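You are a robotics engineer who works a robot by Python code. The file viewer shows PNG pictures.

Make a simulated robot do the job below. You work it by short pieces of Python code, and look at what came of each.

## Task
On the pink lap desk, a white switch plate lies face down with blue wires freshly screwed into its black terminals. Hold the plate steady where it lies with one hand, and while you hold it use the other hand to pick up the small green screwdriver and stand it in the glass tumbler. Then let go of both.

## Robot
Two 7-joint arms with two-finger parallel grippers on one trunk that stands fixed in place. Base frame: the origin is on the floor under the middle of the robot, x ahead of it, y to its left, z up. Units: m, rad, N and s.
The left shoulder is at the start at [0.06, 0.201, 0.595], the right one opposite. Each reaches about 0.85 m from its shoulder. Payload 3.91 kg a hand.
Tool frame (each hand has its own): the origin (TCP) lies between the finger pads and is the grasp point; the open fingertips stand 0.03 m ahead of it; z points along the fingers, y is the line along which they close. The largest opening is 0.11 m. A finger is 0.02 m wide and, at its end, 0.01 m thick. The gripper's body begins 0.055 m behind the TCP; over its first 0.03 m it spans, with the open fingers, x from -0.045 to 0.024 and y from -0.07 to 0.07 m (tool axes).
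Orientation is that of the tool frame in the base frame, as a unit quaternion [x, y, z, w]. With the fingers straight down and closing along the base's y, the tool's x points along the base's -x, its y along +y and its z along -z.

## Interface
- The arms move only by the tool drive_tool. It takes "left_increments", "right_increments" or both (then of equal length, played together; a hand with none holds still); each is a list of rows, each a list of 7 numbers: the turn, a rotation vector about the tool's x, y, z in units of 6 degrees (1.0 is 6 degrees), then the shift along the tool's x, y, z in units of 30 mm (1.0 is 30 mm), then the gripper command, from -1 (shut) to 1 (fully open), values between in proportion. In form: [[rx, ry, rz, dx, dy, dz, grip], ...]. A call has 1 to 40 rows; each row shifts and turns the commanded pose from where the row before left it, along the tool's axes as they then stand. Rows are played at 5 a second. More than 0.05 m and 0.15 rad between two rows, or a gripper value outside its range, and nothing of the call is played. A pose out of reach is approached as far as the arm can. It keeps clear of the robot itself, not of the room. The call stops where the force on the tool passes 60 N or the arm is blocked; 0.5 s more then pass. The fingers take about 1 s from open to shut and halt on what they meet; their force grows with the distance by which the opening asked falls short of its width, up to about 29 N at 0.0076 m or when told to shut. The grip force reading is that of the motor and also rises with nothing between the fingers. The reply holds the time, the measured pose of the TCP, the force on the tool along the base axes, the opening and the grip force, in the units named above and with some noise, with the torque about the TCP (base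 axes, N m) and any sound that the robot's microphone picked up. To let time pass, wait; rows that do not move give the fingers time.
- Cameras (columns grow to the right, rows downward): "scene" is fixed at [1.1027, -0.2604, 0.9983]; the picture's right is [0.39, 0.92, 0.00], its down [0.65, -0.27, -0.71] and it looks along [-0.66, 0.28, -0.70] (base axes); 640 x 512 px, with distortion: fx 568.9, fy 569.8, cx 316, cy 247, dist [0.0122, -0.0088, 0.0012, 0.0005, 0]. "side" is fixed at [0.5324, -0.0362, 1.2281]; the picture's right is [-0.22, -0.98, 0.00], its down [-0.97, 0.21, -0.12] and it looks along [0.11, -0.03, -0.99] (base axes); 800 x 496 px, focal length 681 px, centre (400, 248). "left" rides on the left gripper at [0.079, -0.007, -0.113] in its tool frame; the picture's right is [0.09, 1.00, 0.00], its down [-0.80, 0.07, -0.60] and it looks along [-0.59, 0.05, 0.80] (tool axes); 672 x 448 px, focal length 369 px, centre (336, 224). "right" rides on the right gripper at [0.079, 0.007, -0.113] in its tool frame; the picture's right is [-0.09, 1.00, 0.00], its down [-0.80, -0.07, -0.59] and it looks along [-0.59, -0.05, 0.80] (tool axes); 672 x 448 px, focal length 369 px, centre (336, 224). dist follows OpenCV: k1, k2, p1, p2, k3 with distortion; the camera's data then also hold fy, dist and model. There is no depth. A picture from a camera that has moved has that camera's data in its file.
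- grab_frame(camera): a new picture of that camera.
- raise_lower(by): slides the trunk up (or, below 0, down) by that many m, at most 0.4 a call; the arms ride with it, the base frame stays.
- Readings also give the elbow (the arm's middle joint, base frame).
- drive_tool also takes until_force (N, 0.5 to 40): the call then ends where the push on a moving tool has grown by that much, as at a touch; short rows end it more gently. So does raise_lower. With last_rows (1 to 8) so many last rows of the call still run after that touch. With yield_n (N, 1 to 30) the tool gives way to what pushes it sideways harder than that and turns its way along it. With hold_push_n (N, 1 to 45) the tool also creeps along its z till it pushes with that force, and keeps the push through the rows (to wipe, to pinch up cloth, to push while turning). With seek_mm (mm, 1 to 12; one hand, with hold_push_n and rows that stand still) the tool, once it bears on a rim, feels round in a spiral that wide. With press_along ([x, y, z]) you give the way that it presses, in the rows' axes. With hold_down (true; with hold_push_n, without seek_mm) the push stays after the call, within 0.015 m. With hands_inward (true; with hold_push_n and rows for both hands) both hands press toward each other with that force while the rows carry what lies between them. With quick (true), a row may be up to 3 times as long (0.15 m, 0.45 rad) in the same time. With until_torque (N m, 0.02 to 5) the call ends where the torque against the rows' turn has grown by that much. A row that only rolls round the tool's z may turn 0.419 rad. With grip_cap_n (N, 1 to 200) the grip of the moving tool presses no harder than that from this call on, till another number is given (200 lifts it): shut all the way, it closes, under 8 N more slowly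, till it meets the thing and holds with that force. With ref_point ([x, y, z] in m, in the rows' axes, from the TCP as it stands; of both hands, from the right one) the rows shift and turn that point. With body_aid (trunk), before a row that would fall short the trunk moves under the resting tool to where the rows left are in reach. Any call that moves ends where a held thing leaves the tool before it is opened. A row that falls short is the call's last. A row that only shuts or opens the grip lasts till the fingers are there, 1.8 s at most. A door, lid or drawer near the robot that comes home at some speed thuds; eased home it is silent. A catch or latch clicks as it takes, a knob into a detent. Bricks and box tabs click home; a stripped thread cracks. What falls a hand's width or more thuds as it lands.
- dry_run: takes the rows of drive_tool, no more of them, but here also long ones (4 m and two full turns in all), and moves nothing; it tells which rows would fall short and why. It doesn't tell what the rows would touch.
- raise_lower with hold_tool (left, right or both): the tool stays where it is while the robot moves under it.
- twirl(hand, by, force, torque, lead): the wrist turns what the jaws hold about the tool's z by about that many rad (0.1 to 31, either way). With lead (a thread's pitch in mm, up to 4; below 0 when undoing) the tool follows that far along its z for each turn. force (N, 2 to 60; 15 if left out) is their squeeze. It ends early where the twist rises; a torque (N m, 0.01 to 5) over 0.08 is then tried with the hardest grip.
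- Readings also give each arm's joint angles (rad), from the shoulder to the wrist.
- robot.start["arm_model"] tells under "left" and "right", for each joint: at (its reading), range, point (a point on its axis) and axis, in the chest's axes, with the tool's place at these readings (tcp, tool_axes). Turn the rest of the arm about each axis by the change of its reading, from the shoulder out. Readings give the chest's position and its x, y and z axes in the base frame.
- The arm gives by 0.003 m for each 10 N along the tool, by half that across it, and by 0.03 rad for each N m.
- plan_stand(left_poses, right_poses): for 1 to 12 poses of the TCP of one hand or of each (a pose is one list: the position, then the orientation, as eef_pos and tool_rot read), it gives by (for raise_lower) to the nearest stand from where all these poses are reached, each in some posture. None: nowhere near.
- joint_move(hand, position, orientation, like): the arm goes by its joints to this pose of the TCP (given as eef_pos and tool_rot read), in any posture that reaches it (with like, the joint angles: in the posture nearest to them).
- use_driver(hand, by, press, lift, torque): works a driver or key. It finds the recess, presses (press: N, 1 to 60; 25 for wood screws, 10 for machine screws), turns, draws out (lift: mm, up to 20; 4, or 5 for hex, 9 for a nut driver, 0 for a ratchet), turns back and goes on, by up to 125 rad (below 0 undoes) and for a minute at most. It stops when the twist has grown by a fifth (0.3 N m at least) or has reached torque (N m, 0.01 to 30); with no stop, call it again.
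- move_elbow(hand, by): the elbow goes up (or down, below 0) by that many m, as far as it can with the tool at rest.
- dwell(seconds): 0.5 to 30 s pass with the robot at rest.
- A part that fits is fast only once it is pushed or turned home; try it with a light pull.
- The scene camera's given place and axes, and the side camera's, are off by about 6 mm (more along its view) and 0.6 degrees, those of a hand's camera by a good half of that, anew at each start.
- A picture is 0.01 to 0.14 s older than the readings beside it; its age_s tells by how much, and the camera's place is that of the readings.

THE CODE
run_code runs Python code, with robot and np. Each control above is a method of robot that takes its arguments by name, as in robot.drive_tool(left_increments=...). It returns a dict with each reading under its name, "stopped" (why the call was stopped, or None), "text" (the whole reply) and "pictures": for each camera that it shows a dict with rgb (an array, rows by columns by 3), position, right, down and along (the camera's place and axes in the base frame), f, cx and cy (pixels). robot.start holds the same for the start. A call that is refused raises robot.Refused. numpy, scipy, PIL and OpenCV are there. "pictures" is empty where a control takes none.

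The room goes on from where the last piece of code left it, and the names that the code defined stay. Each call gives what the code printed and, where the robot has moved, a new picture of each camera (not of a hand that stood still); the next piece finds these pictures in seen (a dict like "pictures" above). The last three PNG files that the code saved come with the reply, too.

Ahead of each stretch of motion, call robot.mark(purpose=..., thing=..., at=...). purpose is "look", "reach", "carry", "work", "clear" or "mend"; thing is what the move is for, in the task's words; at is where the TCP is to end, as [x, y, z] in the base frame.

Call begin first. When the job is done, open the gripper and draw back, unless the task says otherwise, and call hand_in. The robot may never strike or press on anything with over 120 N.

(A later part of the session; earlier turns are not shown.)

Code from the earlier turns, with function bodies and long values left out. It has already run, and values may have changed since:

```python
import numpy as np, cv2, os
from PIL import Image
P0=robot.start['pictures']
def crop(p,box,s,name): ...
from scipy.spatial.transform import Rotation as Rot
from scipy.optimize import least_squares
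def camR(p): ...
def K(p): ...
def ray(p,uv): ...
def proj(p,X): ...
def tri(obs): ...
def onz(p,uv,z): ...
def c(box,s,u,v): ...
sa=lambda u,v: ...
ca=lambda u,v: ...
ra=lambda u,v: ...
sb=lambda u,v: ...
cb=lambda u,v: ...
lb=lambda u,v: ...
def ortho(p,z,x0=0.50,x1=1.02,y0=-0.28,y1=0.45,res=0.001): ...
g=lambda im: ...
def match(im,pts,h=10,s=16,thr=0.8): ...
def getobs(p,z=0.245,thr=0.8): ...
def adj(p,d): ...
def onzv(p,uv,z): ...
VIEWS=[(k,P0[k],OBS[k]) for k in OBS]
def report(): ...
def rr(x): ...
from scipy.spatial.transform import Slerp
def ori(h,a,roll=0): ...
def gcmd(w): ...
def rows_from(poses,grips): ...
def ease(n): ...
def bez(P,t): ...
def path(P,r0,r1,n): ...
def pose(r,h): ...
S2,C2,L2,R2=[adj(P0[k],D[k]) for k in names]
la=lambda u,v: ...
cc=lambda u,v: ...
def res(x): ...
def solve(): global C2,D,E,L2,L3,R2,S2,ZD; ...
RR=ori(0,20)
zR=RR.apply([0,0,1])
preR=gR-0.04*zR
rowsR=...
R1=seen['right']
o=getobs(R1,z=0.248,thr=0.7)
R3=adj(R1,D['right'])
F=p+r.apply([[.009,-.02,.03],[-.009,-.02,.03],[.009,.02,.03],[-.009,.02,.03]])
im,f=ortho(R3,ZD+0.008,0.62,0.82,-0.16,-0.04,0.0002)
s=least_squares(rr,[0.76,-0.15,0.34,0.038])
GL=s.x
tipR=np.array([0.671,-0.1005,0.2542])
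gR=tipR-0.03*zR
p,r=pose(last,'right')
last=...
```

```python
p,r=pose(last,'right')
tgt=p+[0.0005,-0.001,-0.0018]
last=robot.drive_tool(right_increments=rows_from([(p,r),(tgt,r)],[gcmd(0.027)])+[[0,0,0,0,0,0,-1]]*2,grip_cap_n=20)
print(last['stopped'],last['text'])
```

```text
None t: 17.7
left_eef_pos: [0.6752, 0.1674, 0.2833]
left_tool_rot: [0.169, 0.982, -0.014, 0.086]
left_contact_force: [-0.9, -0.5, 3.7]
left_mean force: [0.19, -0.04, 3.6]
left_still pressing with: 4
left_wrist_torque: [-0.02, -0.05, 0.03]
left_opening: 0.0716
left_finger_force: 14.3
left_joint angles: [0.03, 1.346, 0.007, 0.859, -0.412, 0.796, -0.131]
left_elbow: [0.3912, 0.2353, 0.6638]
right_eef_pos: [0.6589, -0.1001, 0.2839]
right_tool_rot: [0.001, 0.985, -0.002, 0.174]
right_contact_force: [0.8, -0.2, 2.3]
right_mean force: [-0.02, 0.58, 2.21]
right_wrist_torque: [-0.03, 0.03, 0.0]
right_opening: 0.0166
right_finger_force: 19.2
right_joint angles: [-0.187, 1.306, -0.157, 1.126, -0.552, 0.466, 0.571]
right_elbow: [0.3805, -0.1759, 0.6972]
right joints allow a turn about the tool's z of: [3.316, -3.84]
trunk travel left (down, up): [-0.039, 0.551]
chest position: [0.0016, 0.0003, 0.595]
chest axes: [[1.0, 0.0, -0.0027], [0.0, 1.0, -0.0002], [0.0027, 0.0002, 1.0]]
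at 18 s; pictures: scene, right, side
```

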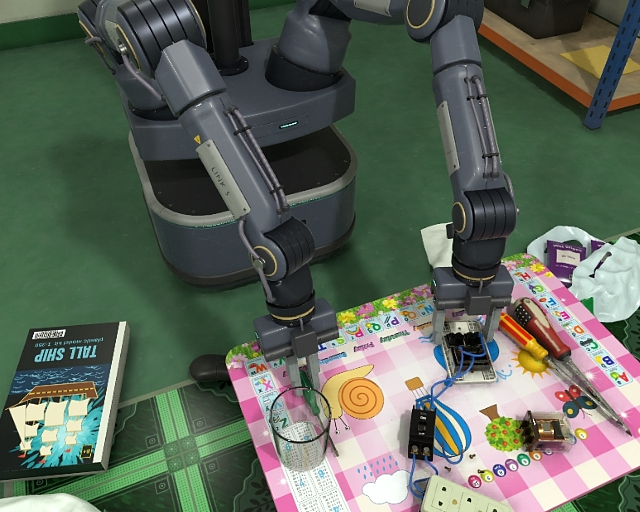

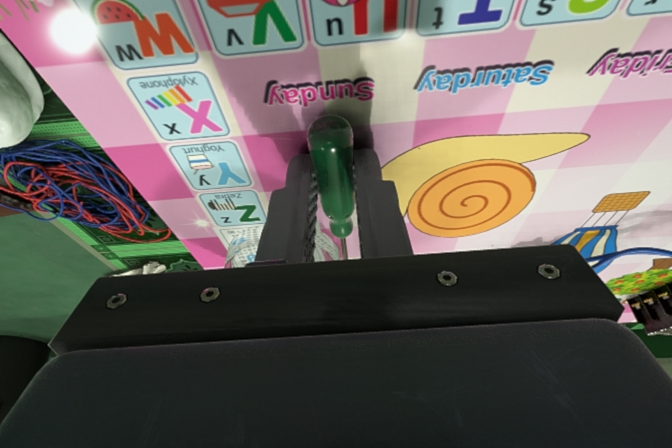

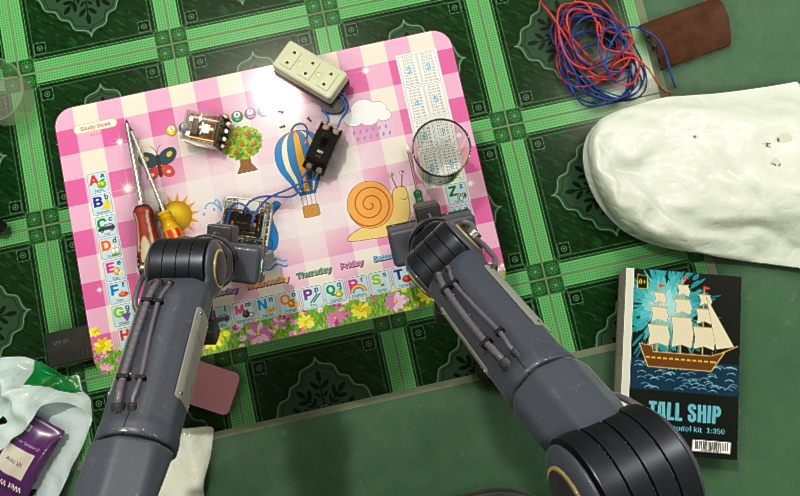

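```python
Rg=seen['right']
p,r=pose(last,'right');pg,rg=p,r
tipT=r.inv().apply(np.array([0.786,-0.1003,0.257])-p); buttT=r.inv().apply(np.array([0.6415,-0.1003,0.257])-p)
print(tipT,buttT)
H=42;hd=np.array([np.cos(np.radians(H)),np.sin(np.radians(H)),0])
RF=ori(H,52,180)
tipH=np.r_[GL[:2],GL[2]+0.022]-0.002*hd
pH=tipH-RF.apply(tipT)
print(pH,RF.apply(buttT-tipT))
n=30;ts=ease(n);sl=Slerp([0,1],Rot.concatenate([r,RF]))
CP=[p,p+[-0.005,0.03,0.06],p+[-0.01,0.03,0.19],pH+[-0.04,0.01,0.02],pH+[0,0,0.035],pH]
k0=5;w=np.r_[np.zeros(k0),ease(n-k0)]
PS=[(bez(CP,t),sl(min(1,u))) for t,u in zip(ts,w)]
def dglass(X):
    rad=np.linalg.norm(X[:,:2]-GL[:2],axis=1);Rr=0.035+0.005*np.clip((X[:,2]-0.248)/0.09,0,1)
    return np.hypot(np.maximum(rad-Rr,0),np.maximum(X[:,2]-GL[2],0)).min()
sd=np.linspace(buttT,tipT,30)
body=np.array([[x,y,z] for x in(-.045,0,.024) for y in np.linspace(-.07,.07,9) for z in(-.055,-.085)])
for q,o in PS:print(q,q+o.apply(tipT),round(dglass(q+o.apply(sd)),3),round(dglass(q+o.apply(body)),3),q+o.apply([.079,0,-.113]))
rowsC=rows_from(PS,[-1]*n);A=np.array(rowsC)
print(np.linalg.norm(A[:,:3],axis=1).max()*np.radians(6),np.linalg.norm(A[:,3:6],axis=1).max()*.03)
print(robot.dry_run(right_increments=rowsC+rows_from([(pH,RF),(pH-[0,0,0.055],RF),(pH-[0,0,0.11],RF)],[-1,-1]))['text'])
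```

```text
[-0.1102  0.0002  0.0688] [ 0.0256 -0.0001  0.0193]
[ 0.7585 -0.1321  0.4893] [0.0329 0.0301 0.1375]
[ 0.6589 -0.1001  0.2839] [ 0.786  -0.1003  0.257 ] 0.004 0.031 [ 0.546  -0.0995  0.363 ]
[ 0.6586 -0.0981  0.2882] [ 0.7857 -0.0983  0.2613] 0.006 0.033 [ 0.5456 -0.0975  0.3673]
[ 0.6581 -0.0957  0.294 ] [ 0.7852 -0.0959  0.2671] 0.008 0.037 [ 0.5452 -0.0951  0.3731]
[ 0.6577 -0.093   0.3016] [ 0.7848 -0.0932  0.2747] 0.01 0.042 [ 0.5447 -0.0924  0.3807]
[ 0.6573 -0.0903  0.3109] [ 0.7844 -0.0905  0.284 ] 0.013 0.05 [ 0.5443 -0.0897  0.39  ]
[ 0.657  -0.0877  0.3219] [ 0.7841 -0.0879  0.295 ] 0.014 0.059 [ 0.5441 -0.0871  0.401 ]
[ 0.6571 -0.0855  0.3346] [ 0.7839 -0.0894  0.3064] 0.014 0.069 [ 0.545  -0.0831  0.4148]
[ 0.6576 -0.0838  0.3485] [ 0.7838 -0.0925  0.3186] 0.011 0.081 [ 0.5467 -0.079   0.4303]
[ 0.6588 -0.0829  0.3636] [ 0.7838 -0.0974  0.3312] 0.007 0.093 [ 0.5495 -0.0752  0.4473]
[ 0.6608 -0.0827  0.3794] [ 0.784  -0.1038  0.3439] 0.008 0.105 [ 0.5537 -0.072   0.4655]
[ 0.6637 -0.0834  0.3955] [ 0.7842 -0.1116  0.3561] 0.019 0.117 [ 0.5593 -0.0696  0.4844]
[ 0.6675 -0.0851  0.4114] [ 0.7846 -0.1205  0.3675] 0.029 0.128 [ 0.5665 -0.0682  0.5037]
[ 0.6724 -0.0875  0.4269] [ 0.7848 -0.1301  0.3776] 0.04 0.139 [ 0.5753 -0.0679  0.5228]
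[ 0.6783 -0.0908  0.4416] [ 0.785  -0.1401  0.3863] 0.048 0.148 [ 0.5856 -0.0689  0.5413]
[ 0.6849 -0.0946  0.455 ] [ 0.7849 -0.1499  0.3931] 0.055 0.156 [ 0.5973 -0.0712  0.5589]
[ 0.6923 -0.0989  0.4671] [ 0.7845 -0.1591  0.3982] 0.06 0.163 [ 0.6101 -0.0747  0.5751]
[ 0.7001 -0.1034  0.4775] [ 0.7837 -0.1674  0.4013] 0.063 0.168 [ 0.6237 -0.0793  0.5897]
[ 0.7082 -0.108   0.4863] [ 0.7825 -0.1741  0.4028] 0.065 0.171 [ 0.6376 -0.0849  0.6025]
[ 0.7161 -0.1124  0.4934] [ 0.7808 -0.1792  0.4026] 0.065 0.173 [ 0.6514 -0.0912  0.6133]
[ 0.7238 -0.1165  0.4988] [ 0.7786 -0.1824  0.4012] 0.064 0.174 [ 0.6648 -0.0982  0.622 ]
[ 0.731  -0.1202  0.5026] [ 0.7761 -0.1836  0.3986] 0.061 0.174 [ 0.6773 -0.1055  0.6287]
[ 0.7374 -0.1234  0.5049] [ 0.7732 -0.1829  0.3952] 0.058 0.173 [ 0.6886 -0.1129  0.6334]
[ 0.743  -0.126   0.5059] [ 0.7701 -0.1806  0.3912] 0.053 0.172 [ 0.6985 -0.1202  0.6363]
[ 0.7477 -0.128   0.5057] [ 0.7668 -0.1768  0.3868] 0.049 0.17 [ 0.7069 -0.1272  0.6374]
[ 0.7514 -0.1296  0.5045] [ 0.7635 -0.1719  0.3823] 0.044 0.168 [ 0.7137 -0.1338  0.6371]
[ 0.7542 -0.1306  0.5026] [ 0.7603 -0.1663  0.3778] 0.04 0.166 [ 0.719  -0.1398  0.6356]
[ 0.7561 -0.1313  0.5001] [ 0.7573 -0.1605  0.3735] 0.035 0.163 [ 0.7228 -0.1452  0.6331]
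[ 0.7574 -0.1317  0.4972] [ 0.7545 -0.1547  0.3694] 0.031 0.16 [ 0.7255 -0.1498  0.6301]
[ 0.7581 -0.132   0.4943] [ 0.7521 -0.1494  0.3657] 0.028 0.157 [ 0.7271 -0.1537  0.6269]
[ 0.7584 -0.132   0.4916] [ 0.7501 -0.1449  0.3626] 0.025 0.154 [ 0.7281 -0.1568  0.6238]
[ 0.7585 -0.1321  0.4893] [ 0.7486 -0.1413  0.3601] 0.022 0.151 [ 0.7285 -0.1591  0.6211]
0.1352765827651872 0.016528127745355375
every row is in reach
at 18 s; pictures: scene, side
```

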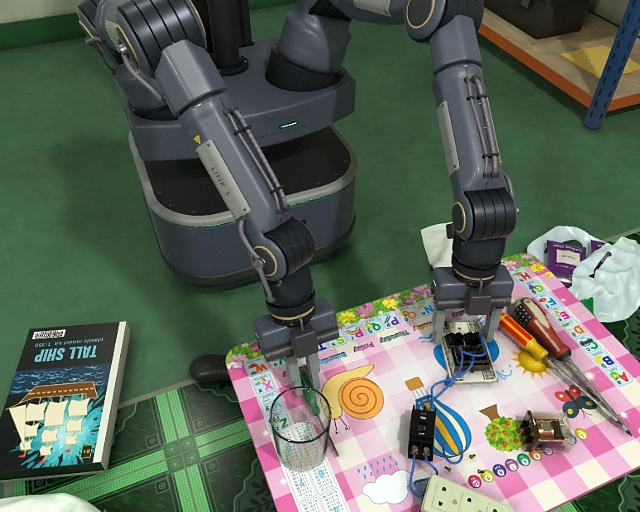

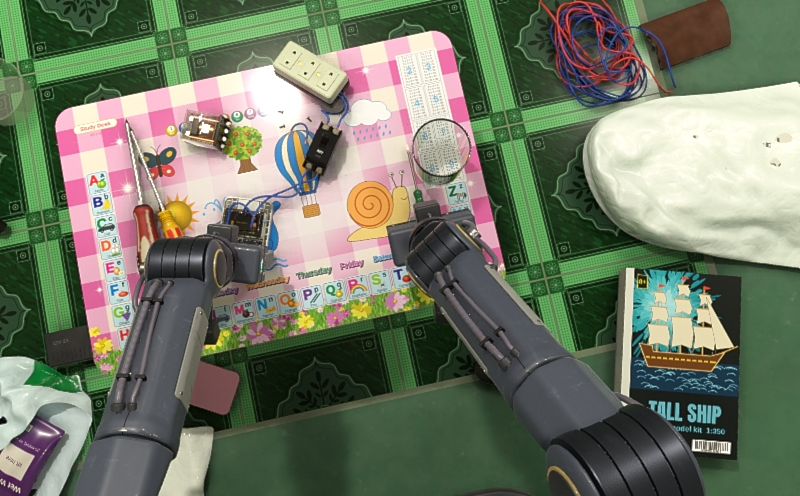

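```python
n=30;ts=ease(n)
CP=[p,p+[-0.005,0.045,0.10],p+[-0.01,0.03,0.21],pH+[-0.04,0.01,0.01],pH+[0,0,0.03],pH]
k0=7;w=np.r_[np.zeros(k0),ease(n-k0)]
PS=[(bez(CP,t),sl(min(1,u))) for t,u in zip(ts,w)]
cl=[round(float(dglass(q+o.apply(sd))),3) for q,o in PS];print(cl)
rowsC=rows_from(PS,[-1]*n);A=np.array(rowsC)
mx=np.linalg.norm(A[:,:3],axis=1).max()*np.radians(6);t=robot.dry_run(right_increments=rowsC)['text'];print(mx,t)
if min(cl[4:])>0.014 and mx<0.15 and 'every row' in t:
    robot.mark(purpose='carry',thing='small green screwdriver',at=(pH-[0,0,0.104]).tolist())
    last=robot.drive_tool(right_increments=rowsC)
    print(last['stopped'],last['text'],pH,RF.as_quat())
```

```text
[0.004, 0.007, 0.01, 0.013, 0.016, 0.019, 0.021, 0.022, 0.027, 0.036, 0.046, 0.056, 0.064, 0.071, 0.075, 0.078, 0.079, 0.078, 0.075, 0.071, 0.067, 0.061, 0.055, 0.049, 0.043, 0.038, 0.034, 0.03, 0.027, 0.024, 0.022]
0.14702928756627437 every row is in reach
None t: 24.1
left_eef_pos: [0.6752, 0.1674, 0.2832]
left_tool_rot: [0.169, 0.982, -0.014, 0.085]
left_contact_force: [-0.1, -0.2, 4.6]
left_still pressing with: 4
left_wrist_torque: [0.01, 0.11, 0.05]
left_opening: 0.0716
left_finger_force: 15.1
left_joint angles: [0.031, 1.346, 0.007, 0.859, -0.412, 0.796, -0.131]
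left_elbow: [0.3912, 0.2353, 0.6638]
right_eef_pos: [0.7592, -0.1332, 0.4869]
right_tool_rot: [0.839, 0.322, 0.408, -0.162]
right_contact_force: [0.4, -0.8, 0.1]
right_wrist_torque: [-0.04, -0.02, 0.0]
right_opening: 0.0166
right_finger_force: 18.9
right_joint angles: [0.105, 1.072, 0.119, 0.932, 0.461, 0.564, 1.885]
right_elbow: [0.3529, -0.2859, 0.7384]
right joints allow a turn about the tool's z of: [1.222, -5.585]
trunk travel left (down, up): [-0.039, 0.551]
chest position: [0.0018, 0.0001, 0.5955]
chest axes: [[1.0, 0.0, -0.0029], [0.0, 1.0, 0.0002], [0.0029, -0.0002, 1.0]] [ 0.7585 -0.1321  0.4893] [ 0.8391  0.3221  0.4093 -0.1571]
at 24 s; pictures: scene, right, side
```

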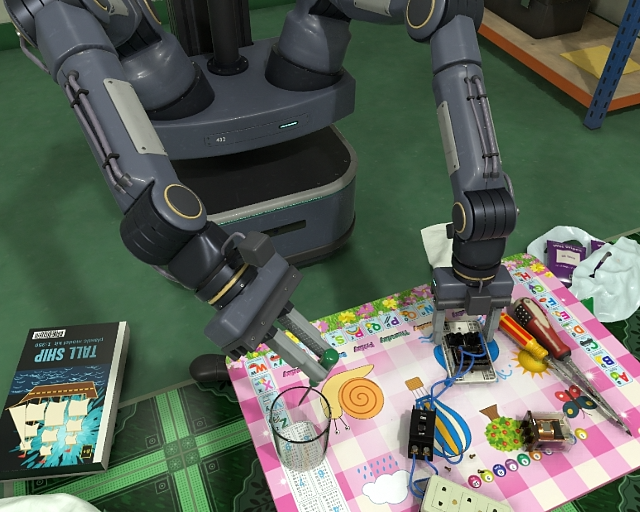

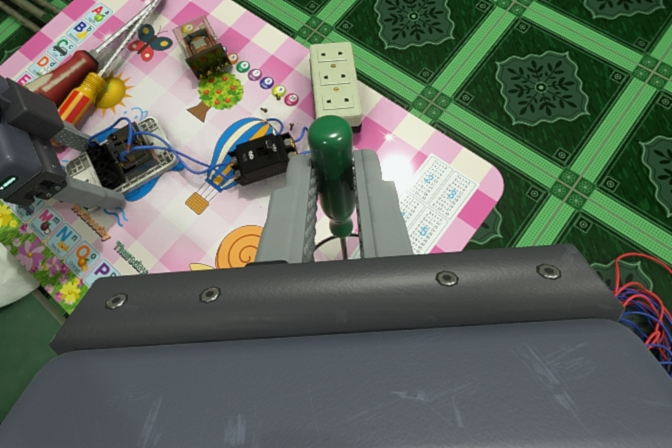

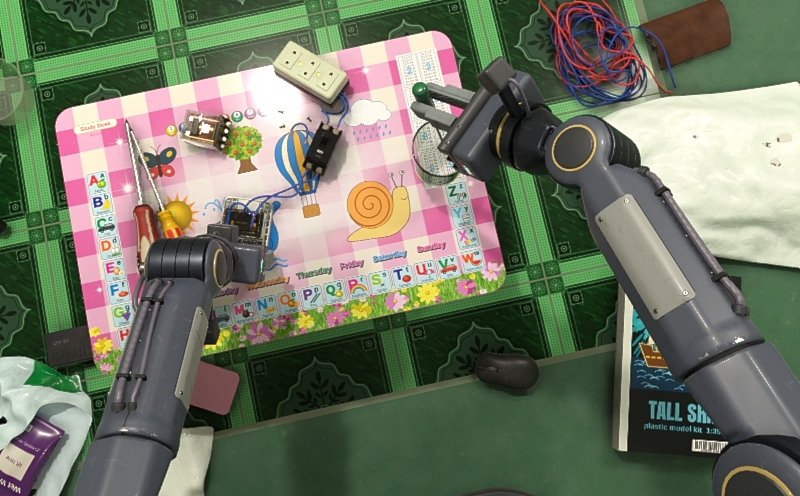

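```python
def overlay(pic,cam,box,s,name,P):
    im=np.array(Image.fromarray(pic['rgb']).crop(box).resize(((box[2]-box[0])*s,(box[3]-box[1])*s),Image.BICUBIC))
    for u in (proj(cam,P)+0.5-box[:2])*s: cv2.circle(im,tuple(int(round(v)) for v in u),2,(255,0,0),-1)
    Image.fromarray(im).save(name)
th=np.linspace(0,2*np.pi,36);rim=np.c_[GL[0]+GL[3]*np.cos(th),GL[1]+GL[3]*np.sin(th),np.full(36,GL[2])]
def show():
    p,r=pose(last,'right');P=np.vstack([rim,p+r.apply([tipT,buttT])]);print(P[-2:])
    overlay(seen['scene'],C2,(250,330,380,490),6,'a.png',P)
    overlay(seen['side'],S2,(380,70,500,200),7,'b.png',P)
    overlay(seen['right'],adj(seen['right'],D['right']),(220,90,460,280),4,'c.png',P)
show()
```

```text
[[ 0.7486 -0.1416  0.3577]
 [ 0.7821 -0.1123  0.4952]]
at 24 s; pictures: a.png, b.png, c.png
```

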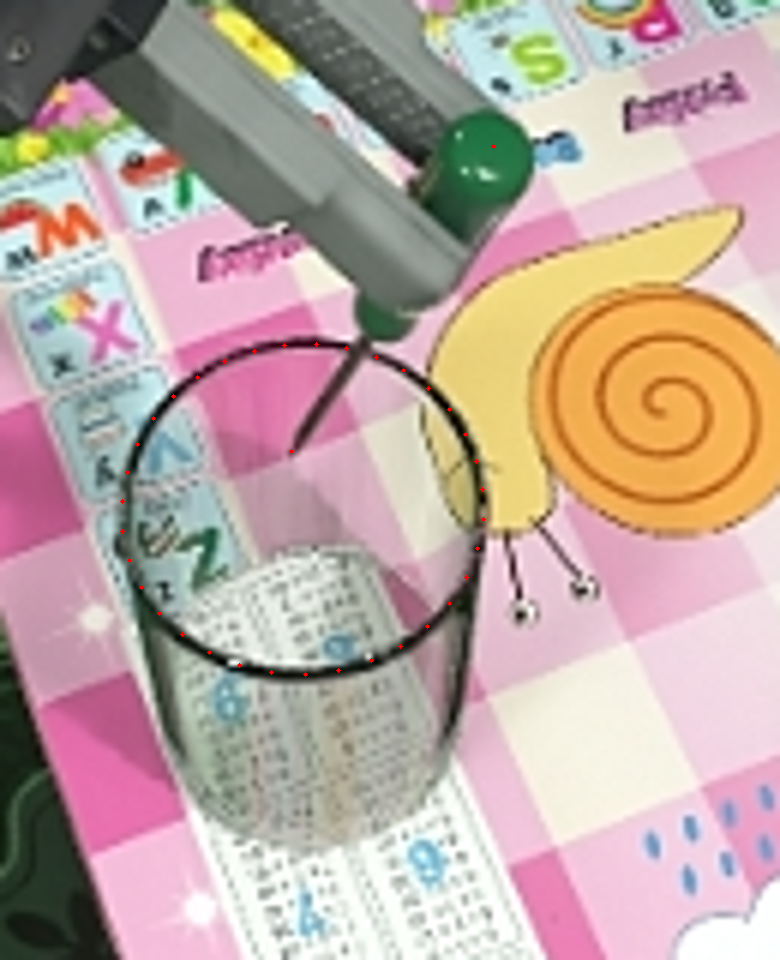

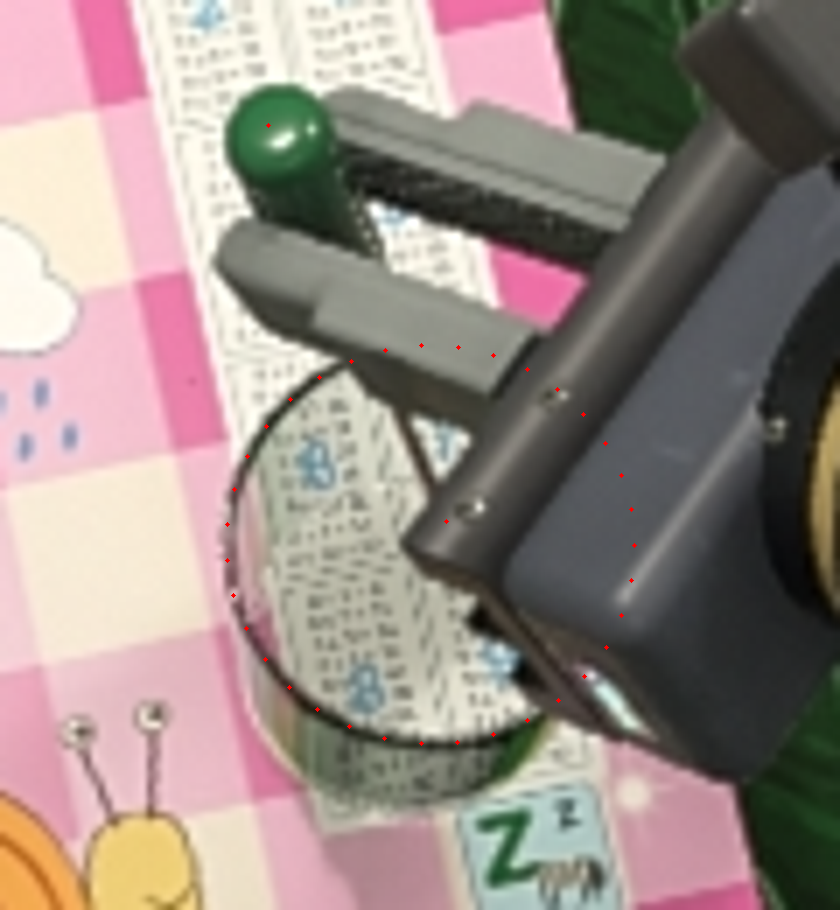

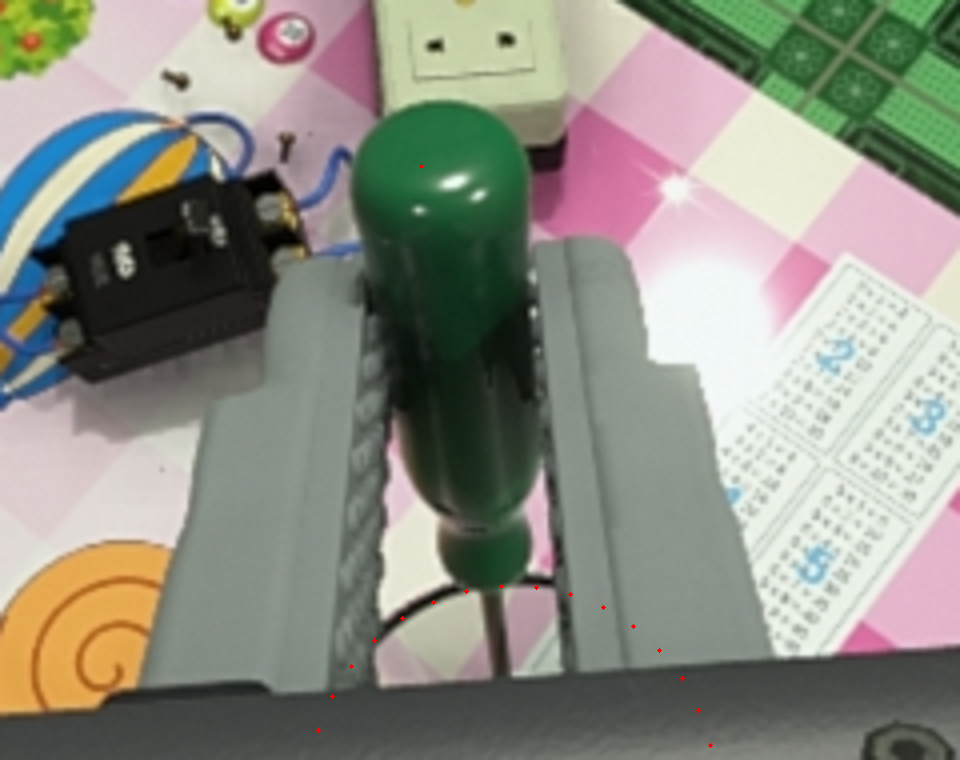

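```python
p,r=pose(last,'right')
q=p+[0,0,-0.080]
robot.mark(purpose='carry',thing='small green screwdriver',at=(p-[0,0,0.102]).tolist())
last=robot.drive_tool(right_increments=rows_from(path([p,q],r,r,6),[-1]*6))
print(last['stopped'],last['right_eef_pos'],last['right_contact_force'])
if last['stopped'] is None and np.linalg.norm(last['right_contact_force'])<2.5:
    p1,r1=pose(last,'right')
    last=robot.drive_tool(right_increments=rows_from([(p1+[0,0,-0.030*t],r1) for t in np.linspace(0,1,13)],[-1]*12),until_force=2)
print(last['stopped'],last['text'])
```

```text
None [0.7601, -0.134, 0.4063] [-0.2, 0.3, -0.8]
stopped in row 9 (right hand): the force on the tool changed by as much as was asked; the commanded pose now lies on the row's line, as far along as the tool got t: 28.0
left_eef_pos: [0.6751, 0.1674, 0.2832]
left_tool_rot: [0.169, 0.982, -0.014, 0.085]
left_contact_force: [-0.8, 0.5, 4.4]
left_still pressing with: 4
left_wrist_torque: [-0.01, 0.0, 0.05]
left_opening: 0.0716
left_finger_force: 14.6
left_joint angles: [0.031, 1.346, 0.007, 0.859, -0.412, 0.796, -0.131]
left_elbow: [0.3912, 0.2353, 0.6638]
right_eef_pos: [0.7605, -0.1338, 0.3897]
right_tool_rot: [0.839, 0.322, 0.408, -0.161]
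right_contact_force: [-0.5, -0.5, 0.0]
right_wrist_torque: [0.02, 0.07, 0.0]
right_opening: 0.0166
right_finger_force: 19.6
right_joint angles: [0.199, 1.251, 0.204, 0.894, 0.496, 0.466, 1.709]
right_elbow: [0.374, -0.2994, 0.6715]
right joints allow a turn about the tool's z of: [1.571, -5.585]
trunk travel left (down, up): [-0.04, 0.55]
chest position: [0.0017, 0.0001, 0.5954]
chest axes: [[1.0, 0.0, -0.0029], [0.0, 1.0, 0.0002], [0.0029, -0.0002, 1.0]]
stopped in row 9 (right hand): the force on the tool changed by as much as was asked; the commanded pose now lies on the row's line, as far along as the tool got
at 28 s; pictures: scene, right, side
```

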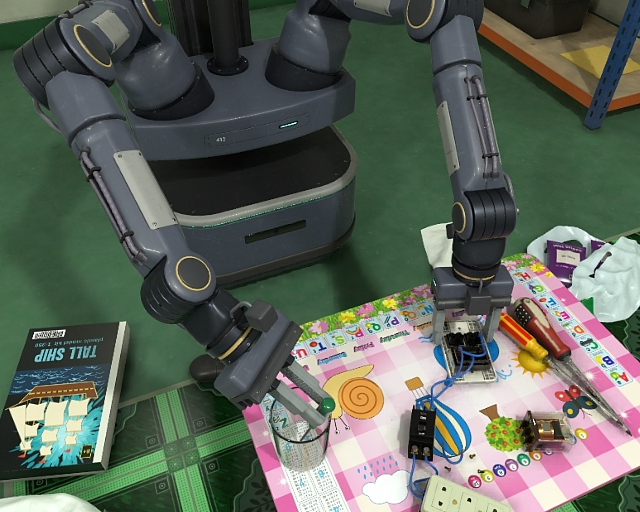

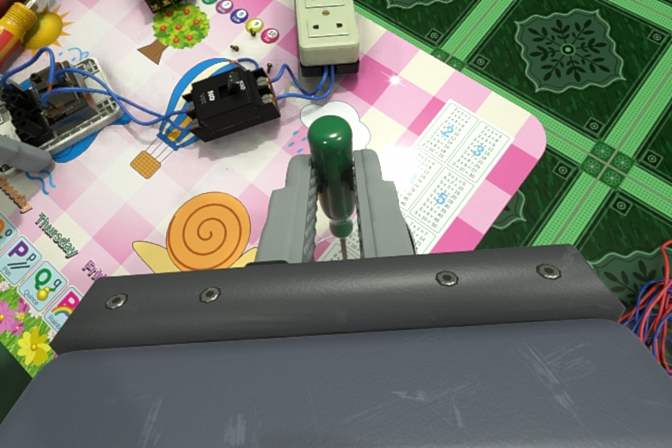

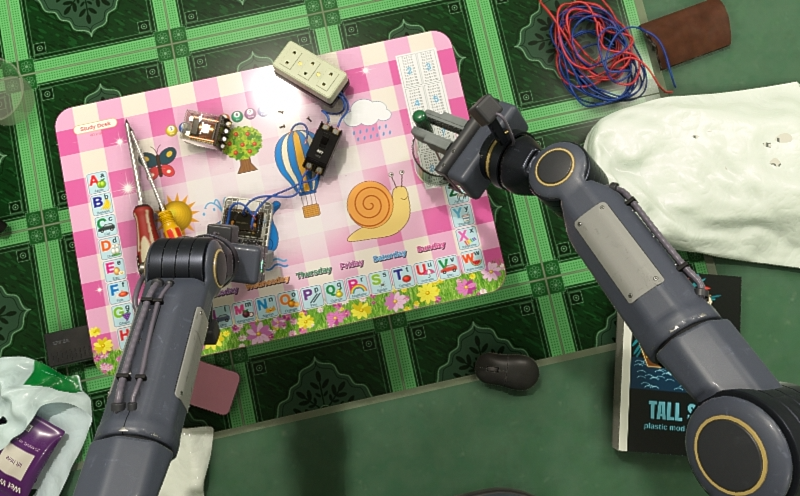

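```python
show()
p,r=pose(last,'right');a,b=p+r.apply([tipT,buttT]);t=(GL[2]-a[2])/(b[2]-a[2]);x=a+t*(b-a)
print('axis at rim level',x,np.linalg.norm(x[:2]-GL[:2]),'from tip',t*0.1445)
```

```text
[[ 0.75   -0.1424  0.2605]
 [ 0.7834 -0.1129  0.398 ]]
axis at rim level [ 0.7688 -0.1258  0.3381] 0.023579567426664064 from tip 0.0815738513215004
at 28 s; pictures: a.png, b.png, c.png
```

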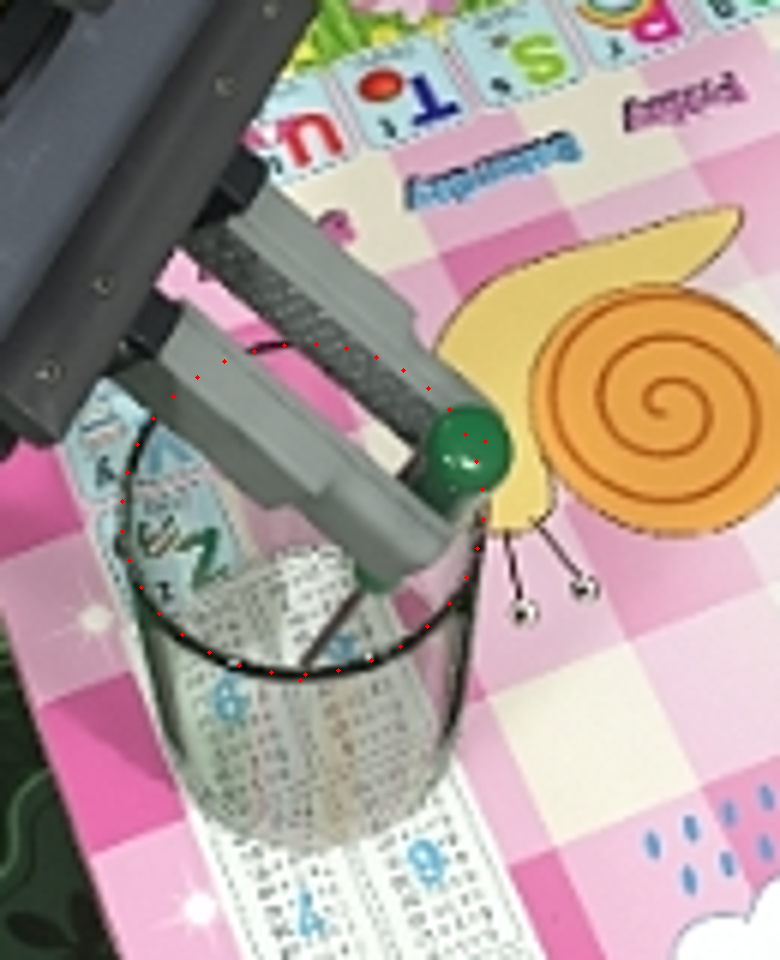

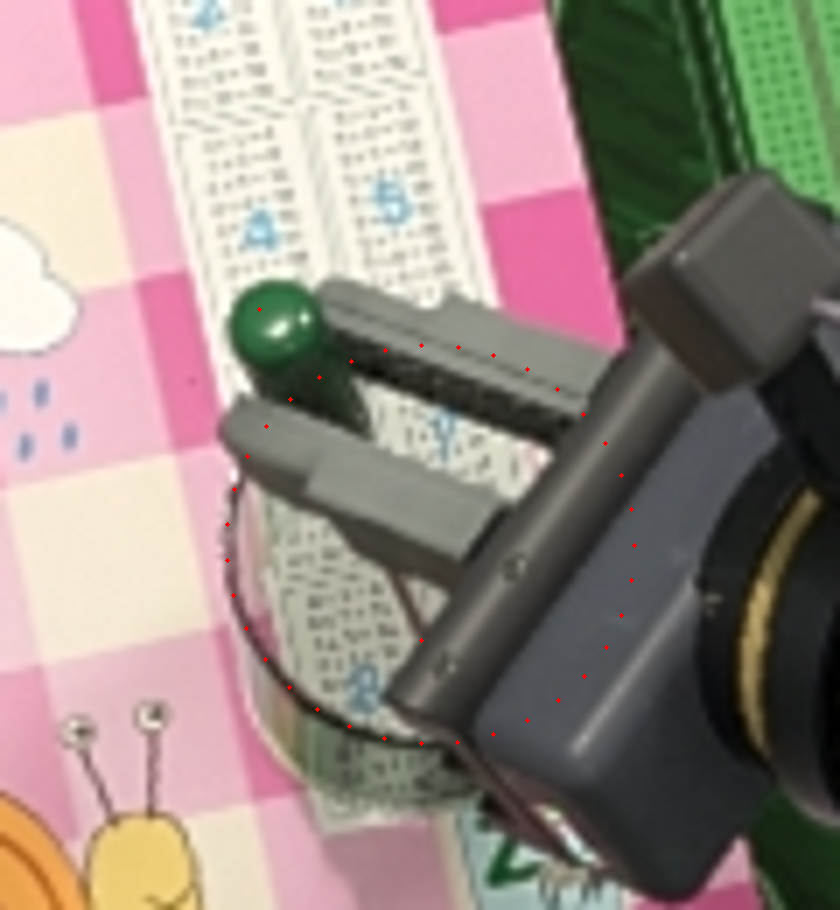

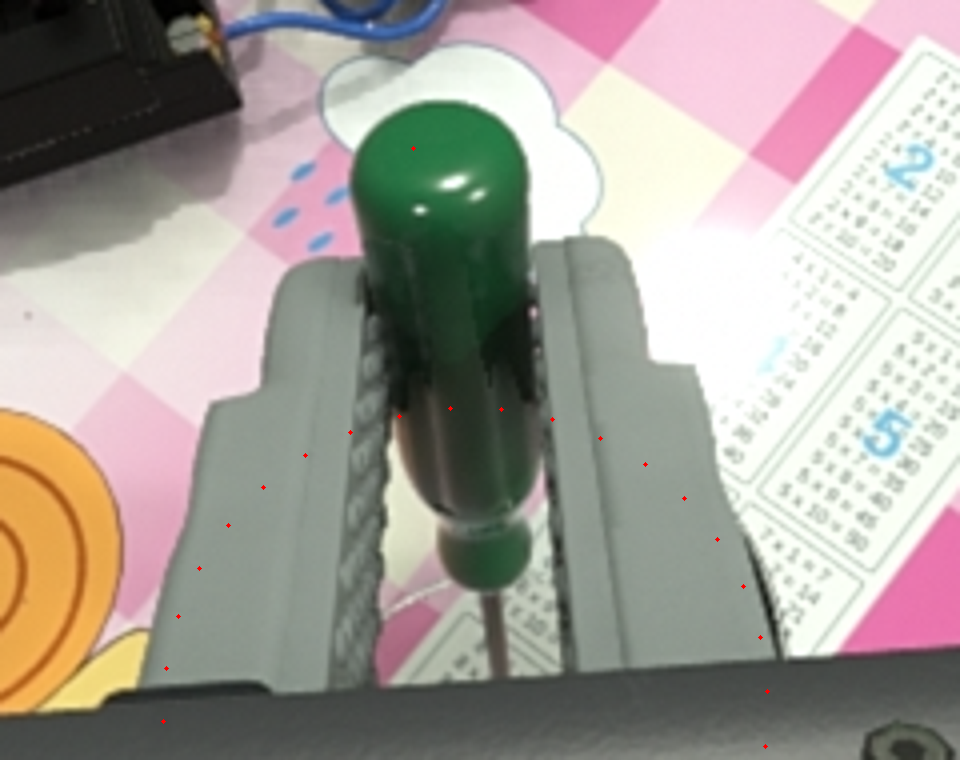

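```python
p,r=pose(last,'right');a=p+r.apply(tipT)
dR=Rot.from_rotvec(np.cross([0,0,1],hd)*np.radians(2.8))
r1=dR*r;p1=a+0.002*hd-r1.apply(tipT)
robot.mark(purpose='carry',thing='small green screwdriver',at=p1.tolist())
last=robot.drive_tool(right_increments=rows_from(path([p,p1],r,r1,3),[-1]*3))
p,r=pose(last,'right');print(last['stopped'],p,p1,last['right_contact_force'],p+r.apply(tipT))
if last['stopped'] is None and np.linalg.norm(last['right_contact_force'])<5:
    z=r.apply([0,0,1]);q=p-0.11*z+[0,0,0.03]
    robot.mark(purpose='clear',thing='small green screwdriver',at=q.tolist())
    rows=[[0,0,0,0,0,0,gcmd(0.022)],[0,0,0,0,0,0,gcmd(0.04)]]+rows_from(path([p,p-0.05*z,q],r,r,7),[gcmd(0.05)]+[gcmd(0.06)]*6)
    last=robot.drive_tool(right_increments=rows)
    print(last['stopped'],last['text'])
```

```text
None [ 0.7671 -0.1309  0.39  ] [ 0.7667 -0.1282  0.3889] [-0.6, -1.2, -0.6] [ 0.7517 -0.1442  0.2617]
None t: 32.1
left_eef_pos: [0.675, 0.1672, 0.2831]
left_tool_rot: [0.169, 0.982, -0.014, 0.085]
left_contact_force: [0.5, 0.9, 3.8]
left_still pressing with: 4
left_wrist_torque: [0.01, 0.1, 0.02]
left_opening: 0.0716
left_finger_force: 14.3
left_joint angles: [0.031, 1.347, 0.007, 0.859, -0.412, 0.796, -0.129]
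left_elbow: [0.3912, 0.2353, 0.6638]
right_eef_pos: [0.702, -0.1838, 0.4893]
right_tool_rot: [0.848, 0.326, 0.39, -0.151]
right_contact_force: [0.2, -0.3, -0.5]
right_wrist_torque: [0.01, 0.0, 0.0]
right_opening: 0.0604
right_finger_force: 0.0
right_joint angles: [0.215, 0.887, 0.141, 1.216, 0.494, 0.524, 1.768]
right_elbow: [0.3169, -0.326, 0.7784]
right joints allow a turn about the tool's z of: [1.571, -5.76]
trunk travel left (down, up): [-0.04, 0.55]
chest position: [0.0017, 0.0, 0.5954]
chest axes: [[1.0, 0.0, -0.0028], [0.0, 1.0, 0.0004], [0.0028, -0.0004, 1.0]]
at 32 s; pictures: scene, right, side
```

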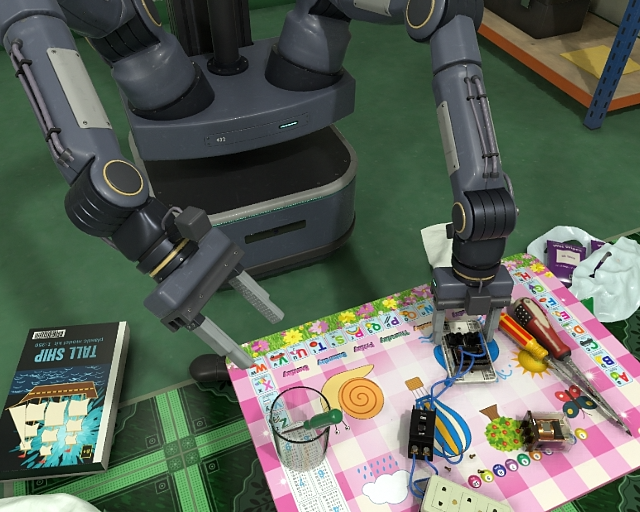

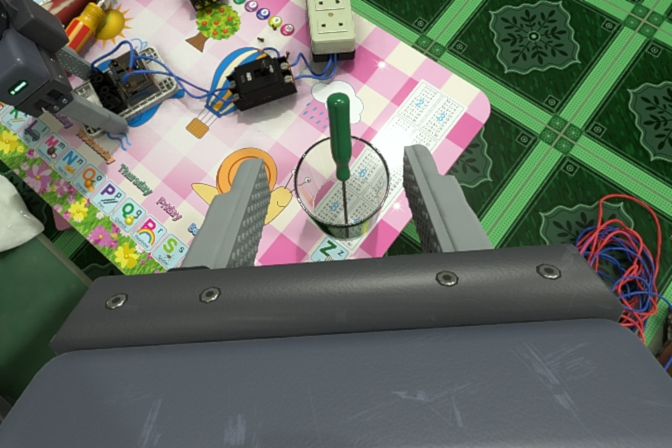

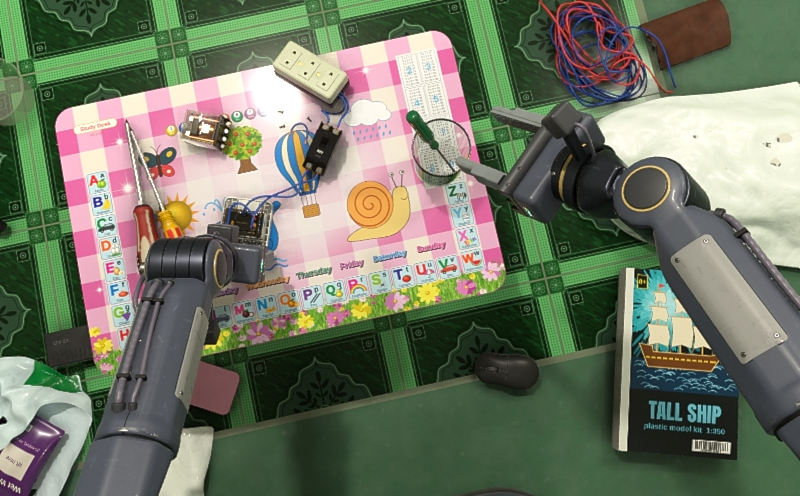

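```python
show()
Ra=adj(seen['right'],D['right'])
b_=tri([(S2,(410.5,114)),(C2,(338,415.5)),(Ra,(338,99))]);t_=tri([(S2,(453,174)),(C2,(279,436)),(Ra,(346.5,226))])
v=b_[0]-t_[0];print(b_,t_,np.linalg.norm(v),np.degrees(np.arccos(v[2]/np.linalg.norm(v))))
Rprev=seen['right']
```

```text
[[ 0.6876 -0.1968  0.3608]
 [ 0.7251 -0.1627  0.4962]]
(array([ 0.7909, -0.1069,  0.3762]), [array([-0.3,  0.3]), array([-0.8,  0.4]), array([-0.5, -0.9])]) (array([ 0.7305, -0.1589,  0.2608]), [array([ 0.9, -2.6]), array([ 4.4, -1.3]), array([0.8, 5.9])]) 0.1402466352511357 34.64234914916023
at 32 s; pictures: a.png, b.png, c.png
```

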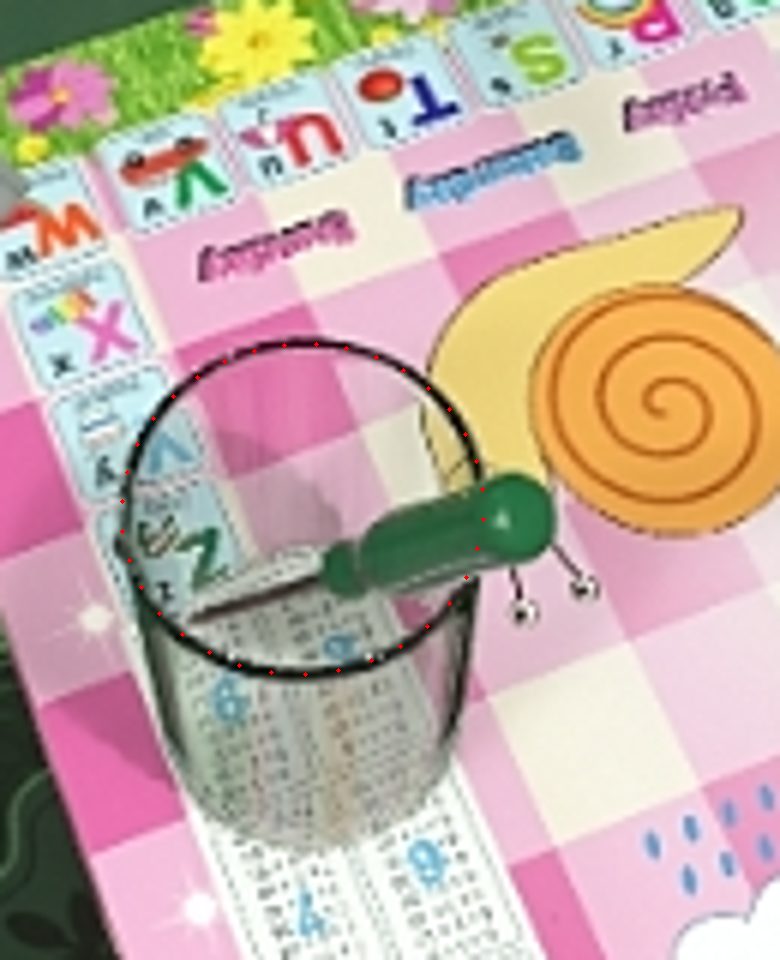

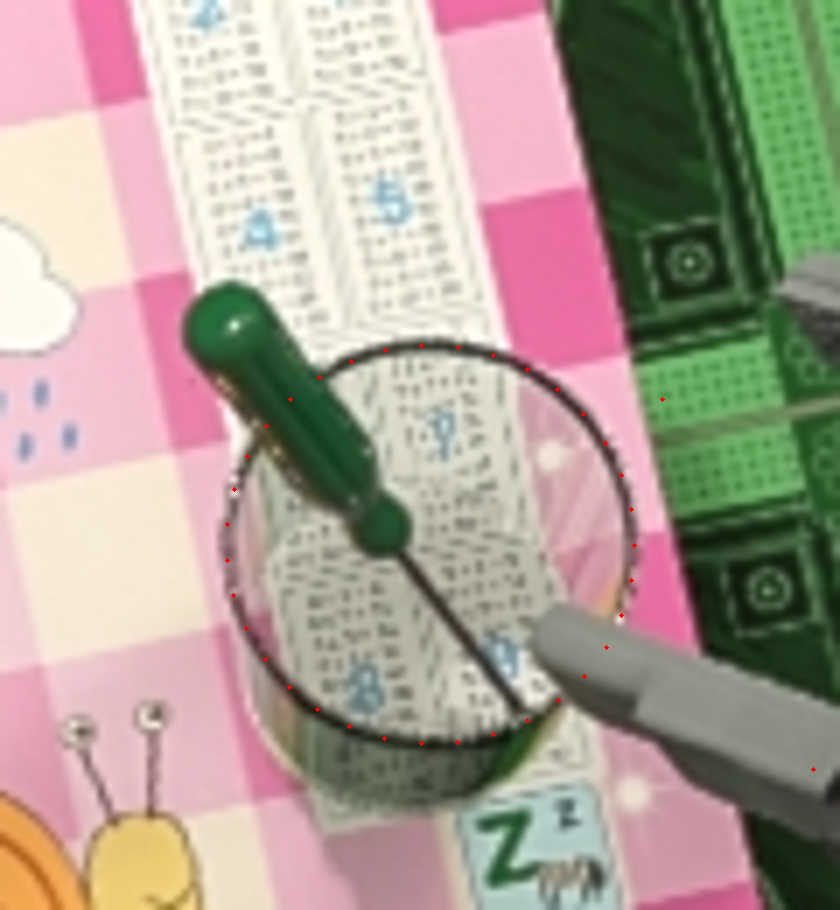

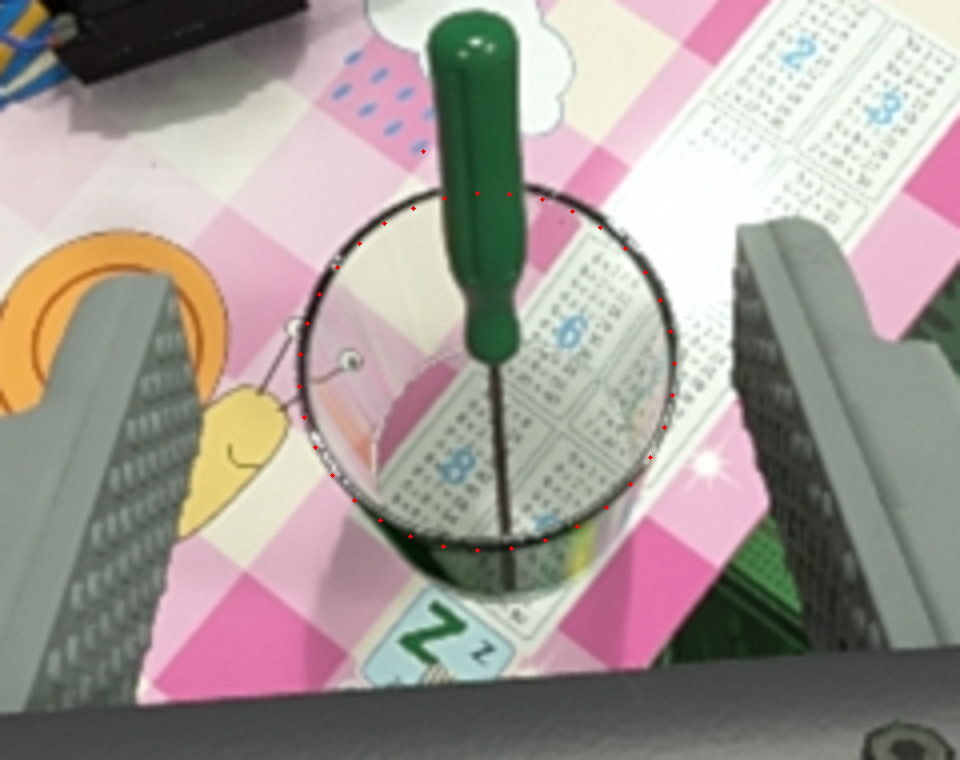

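```python
p,r=pose(last,'left');z=r.apply([0,0,1]);q=p-0.16*z+[-0.04,0.01,0]
robot.mark(purpose='clear',thing='white switch plate',at=q.tolist())
rows=[[0,0,0,0,0,0,gcmd(0.088)]]+rows_from(path([p,p-0.09*z,q],r,r,8),[gcmd(0.088)]*4+[0.8,1,1,1])
last=robot.drive_tool(left_increments=rows)
print(last['stopped'],last['text'])
```

```text
None t: 34.7
left_eef_pos: [0.6087, 0.1864, 0.4356]
left_tool_rot: [0.168, 0.982, -0.018, 0.086]
left_contact_force: [0.1, 0.3, 0.3]
left_wrist_torque: [0.0, 0.02, 0.0]
left_opening: 0.1096
left_finger_force: 0.0
left_joint angles: [-0.028, 0.866, 0.003, 1.312, -0.394, 0.838, -0.091]
left_elbow: [0.319, 0.2693, 0.8041]
right_eef_pos: [0.7024, -0.1839, 0.4894]
right_tool_rot: [0.848, 0.327, 0.389, -0.151]
right_contact_force: [0.5, -0.1, 0.0]
right_wrist_torque: [-0.01, 0.0, 0.0]
right_opening: 0.0604
right_finger_force: 0.1
right_joint angles: [0.215, 0.888, 0.141, 1.213, 0.494, 0.527, 1.77]
right_elbow: [0.3169, -0.326, 0.7784]
left joints allow a turn about the tool's z of: [3.316, -3.84]
trunk travel left (down, up): [-0.04, 0.55]
chest position: [0.0016, 0.0001, 0.5955]
chest axes: [[1.0, 0.0, -0.0027], [0.0, 1.0, 0.0002], [0.0027, -0.0002, 1.0]]
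at 35 s; pictures: scene, left, side
```

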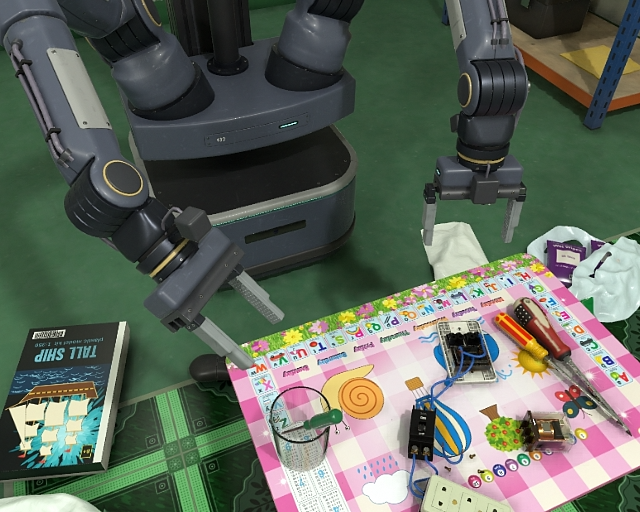

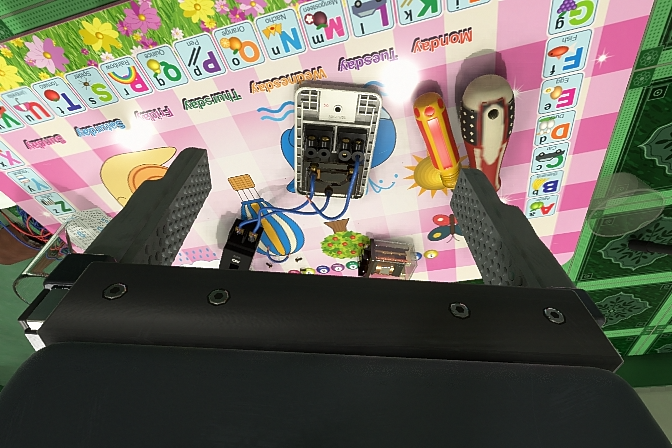

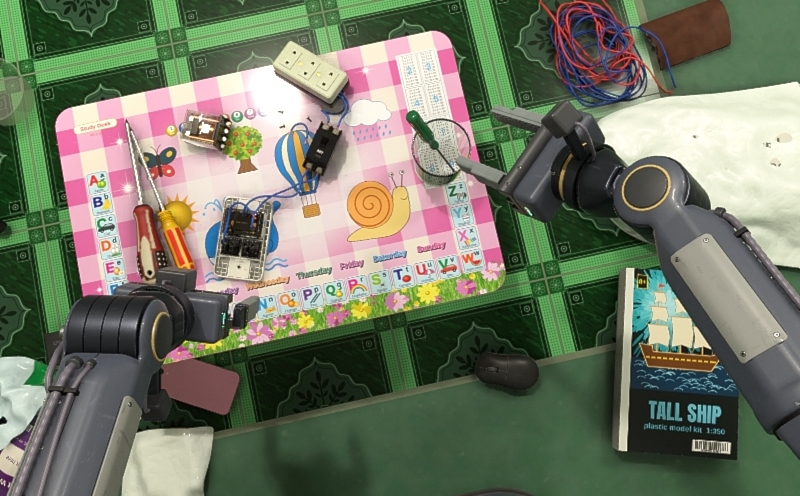

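```python
A=P0['side']['rgb'];B=seen['side']['rgb']
Image.fromarray(((A.astype(int)+B)//2).astype(np.uint8)).crop((60,20,520,330)).resize((1380,930),Image.BICUBIC).save('a.png')
gr=lambda x:cv2.cvtColor(x,cv2.COLOR_RGB2GRAY).astype(np.float32)
print('plate shift px',cv2.phaseCorrelate(gr(A[202:276,222:264]),gr(B[202:276,222:264])))
```

```text
plate shift px ((0.34887583001567535, 0.2742860966873195), 1.0307222900390625)
at 35 s; pictures: a.png
```

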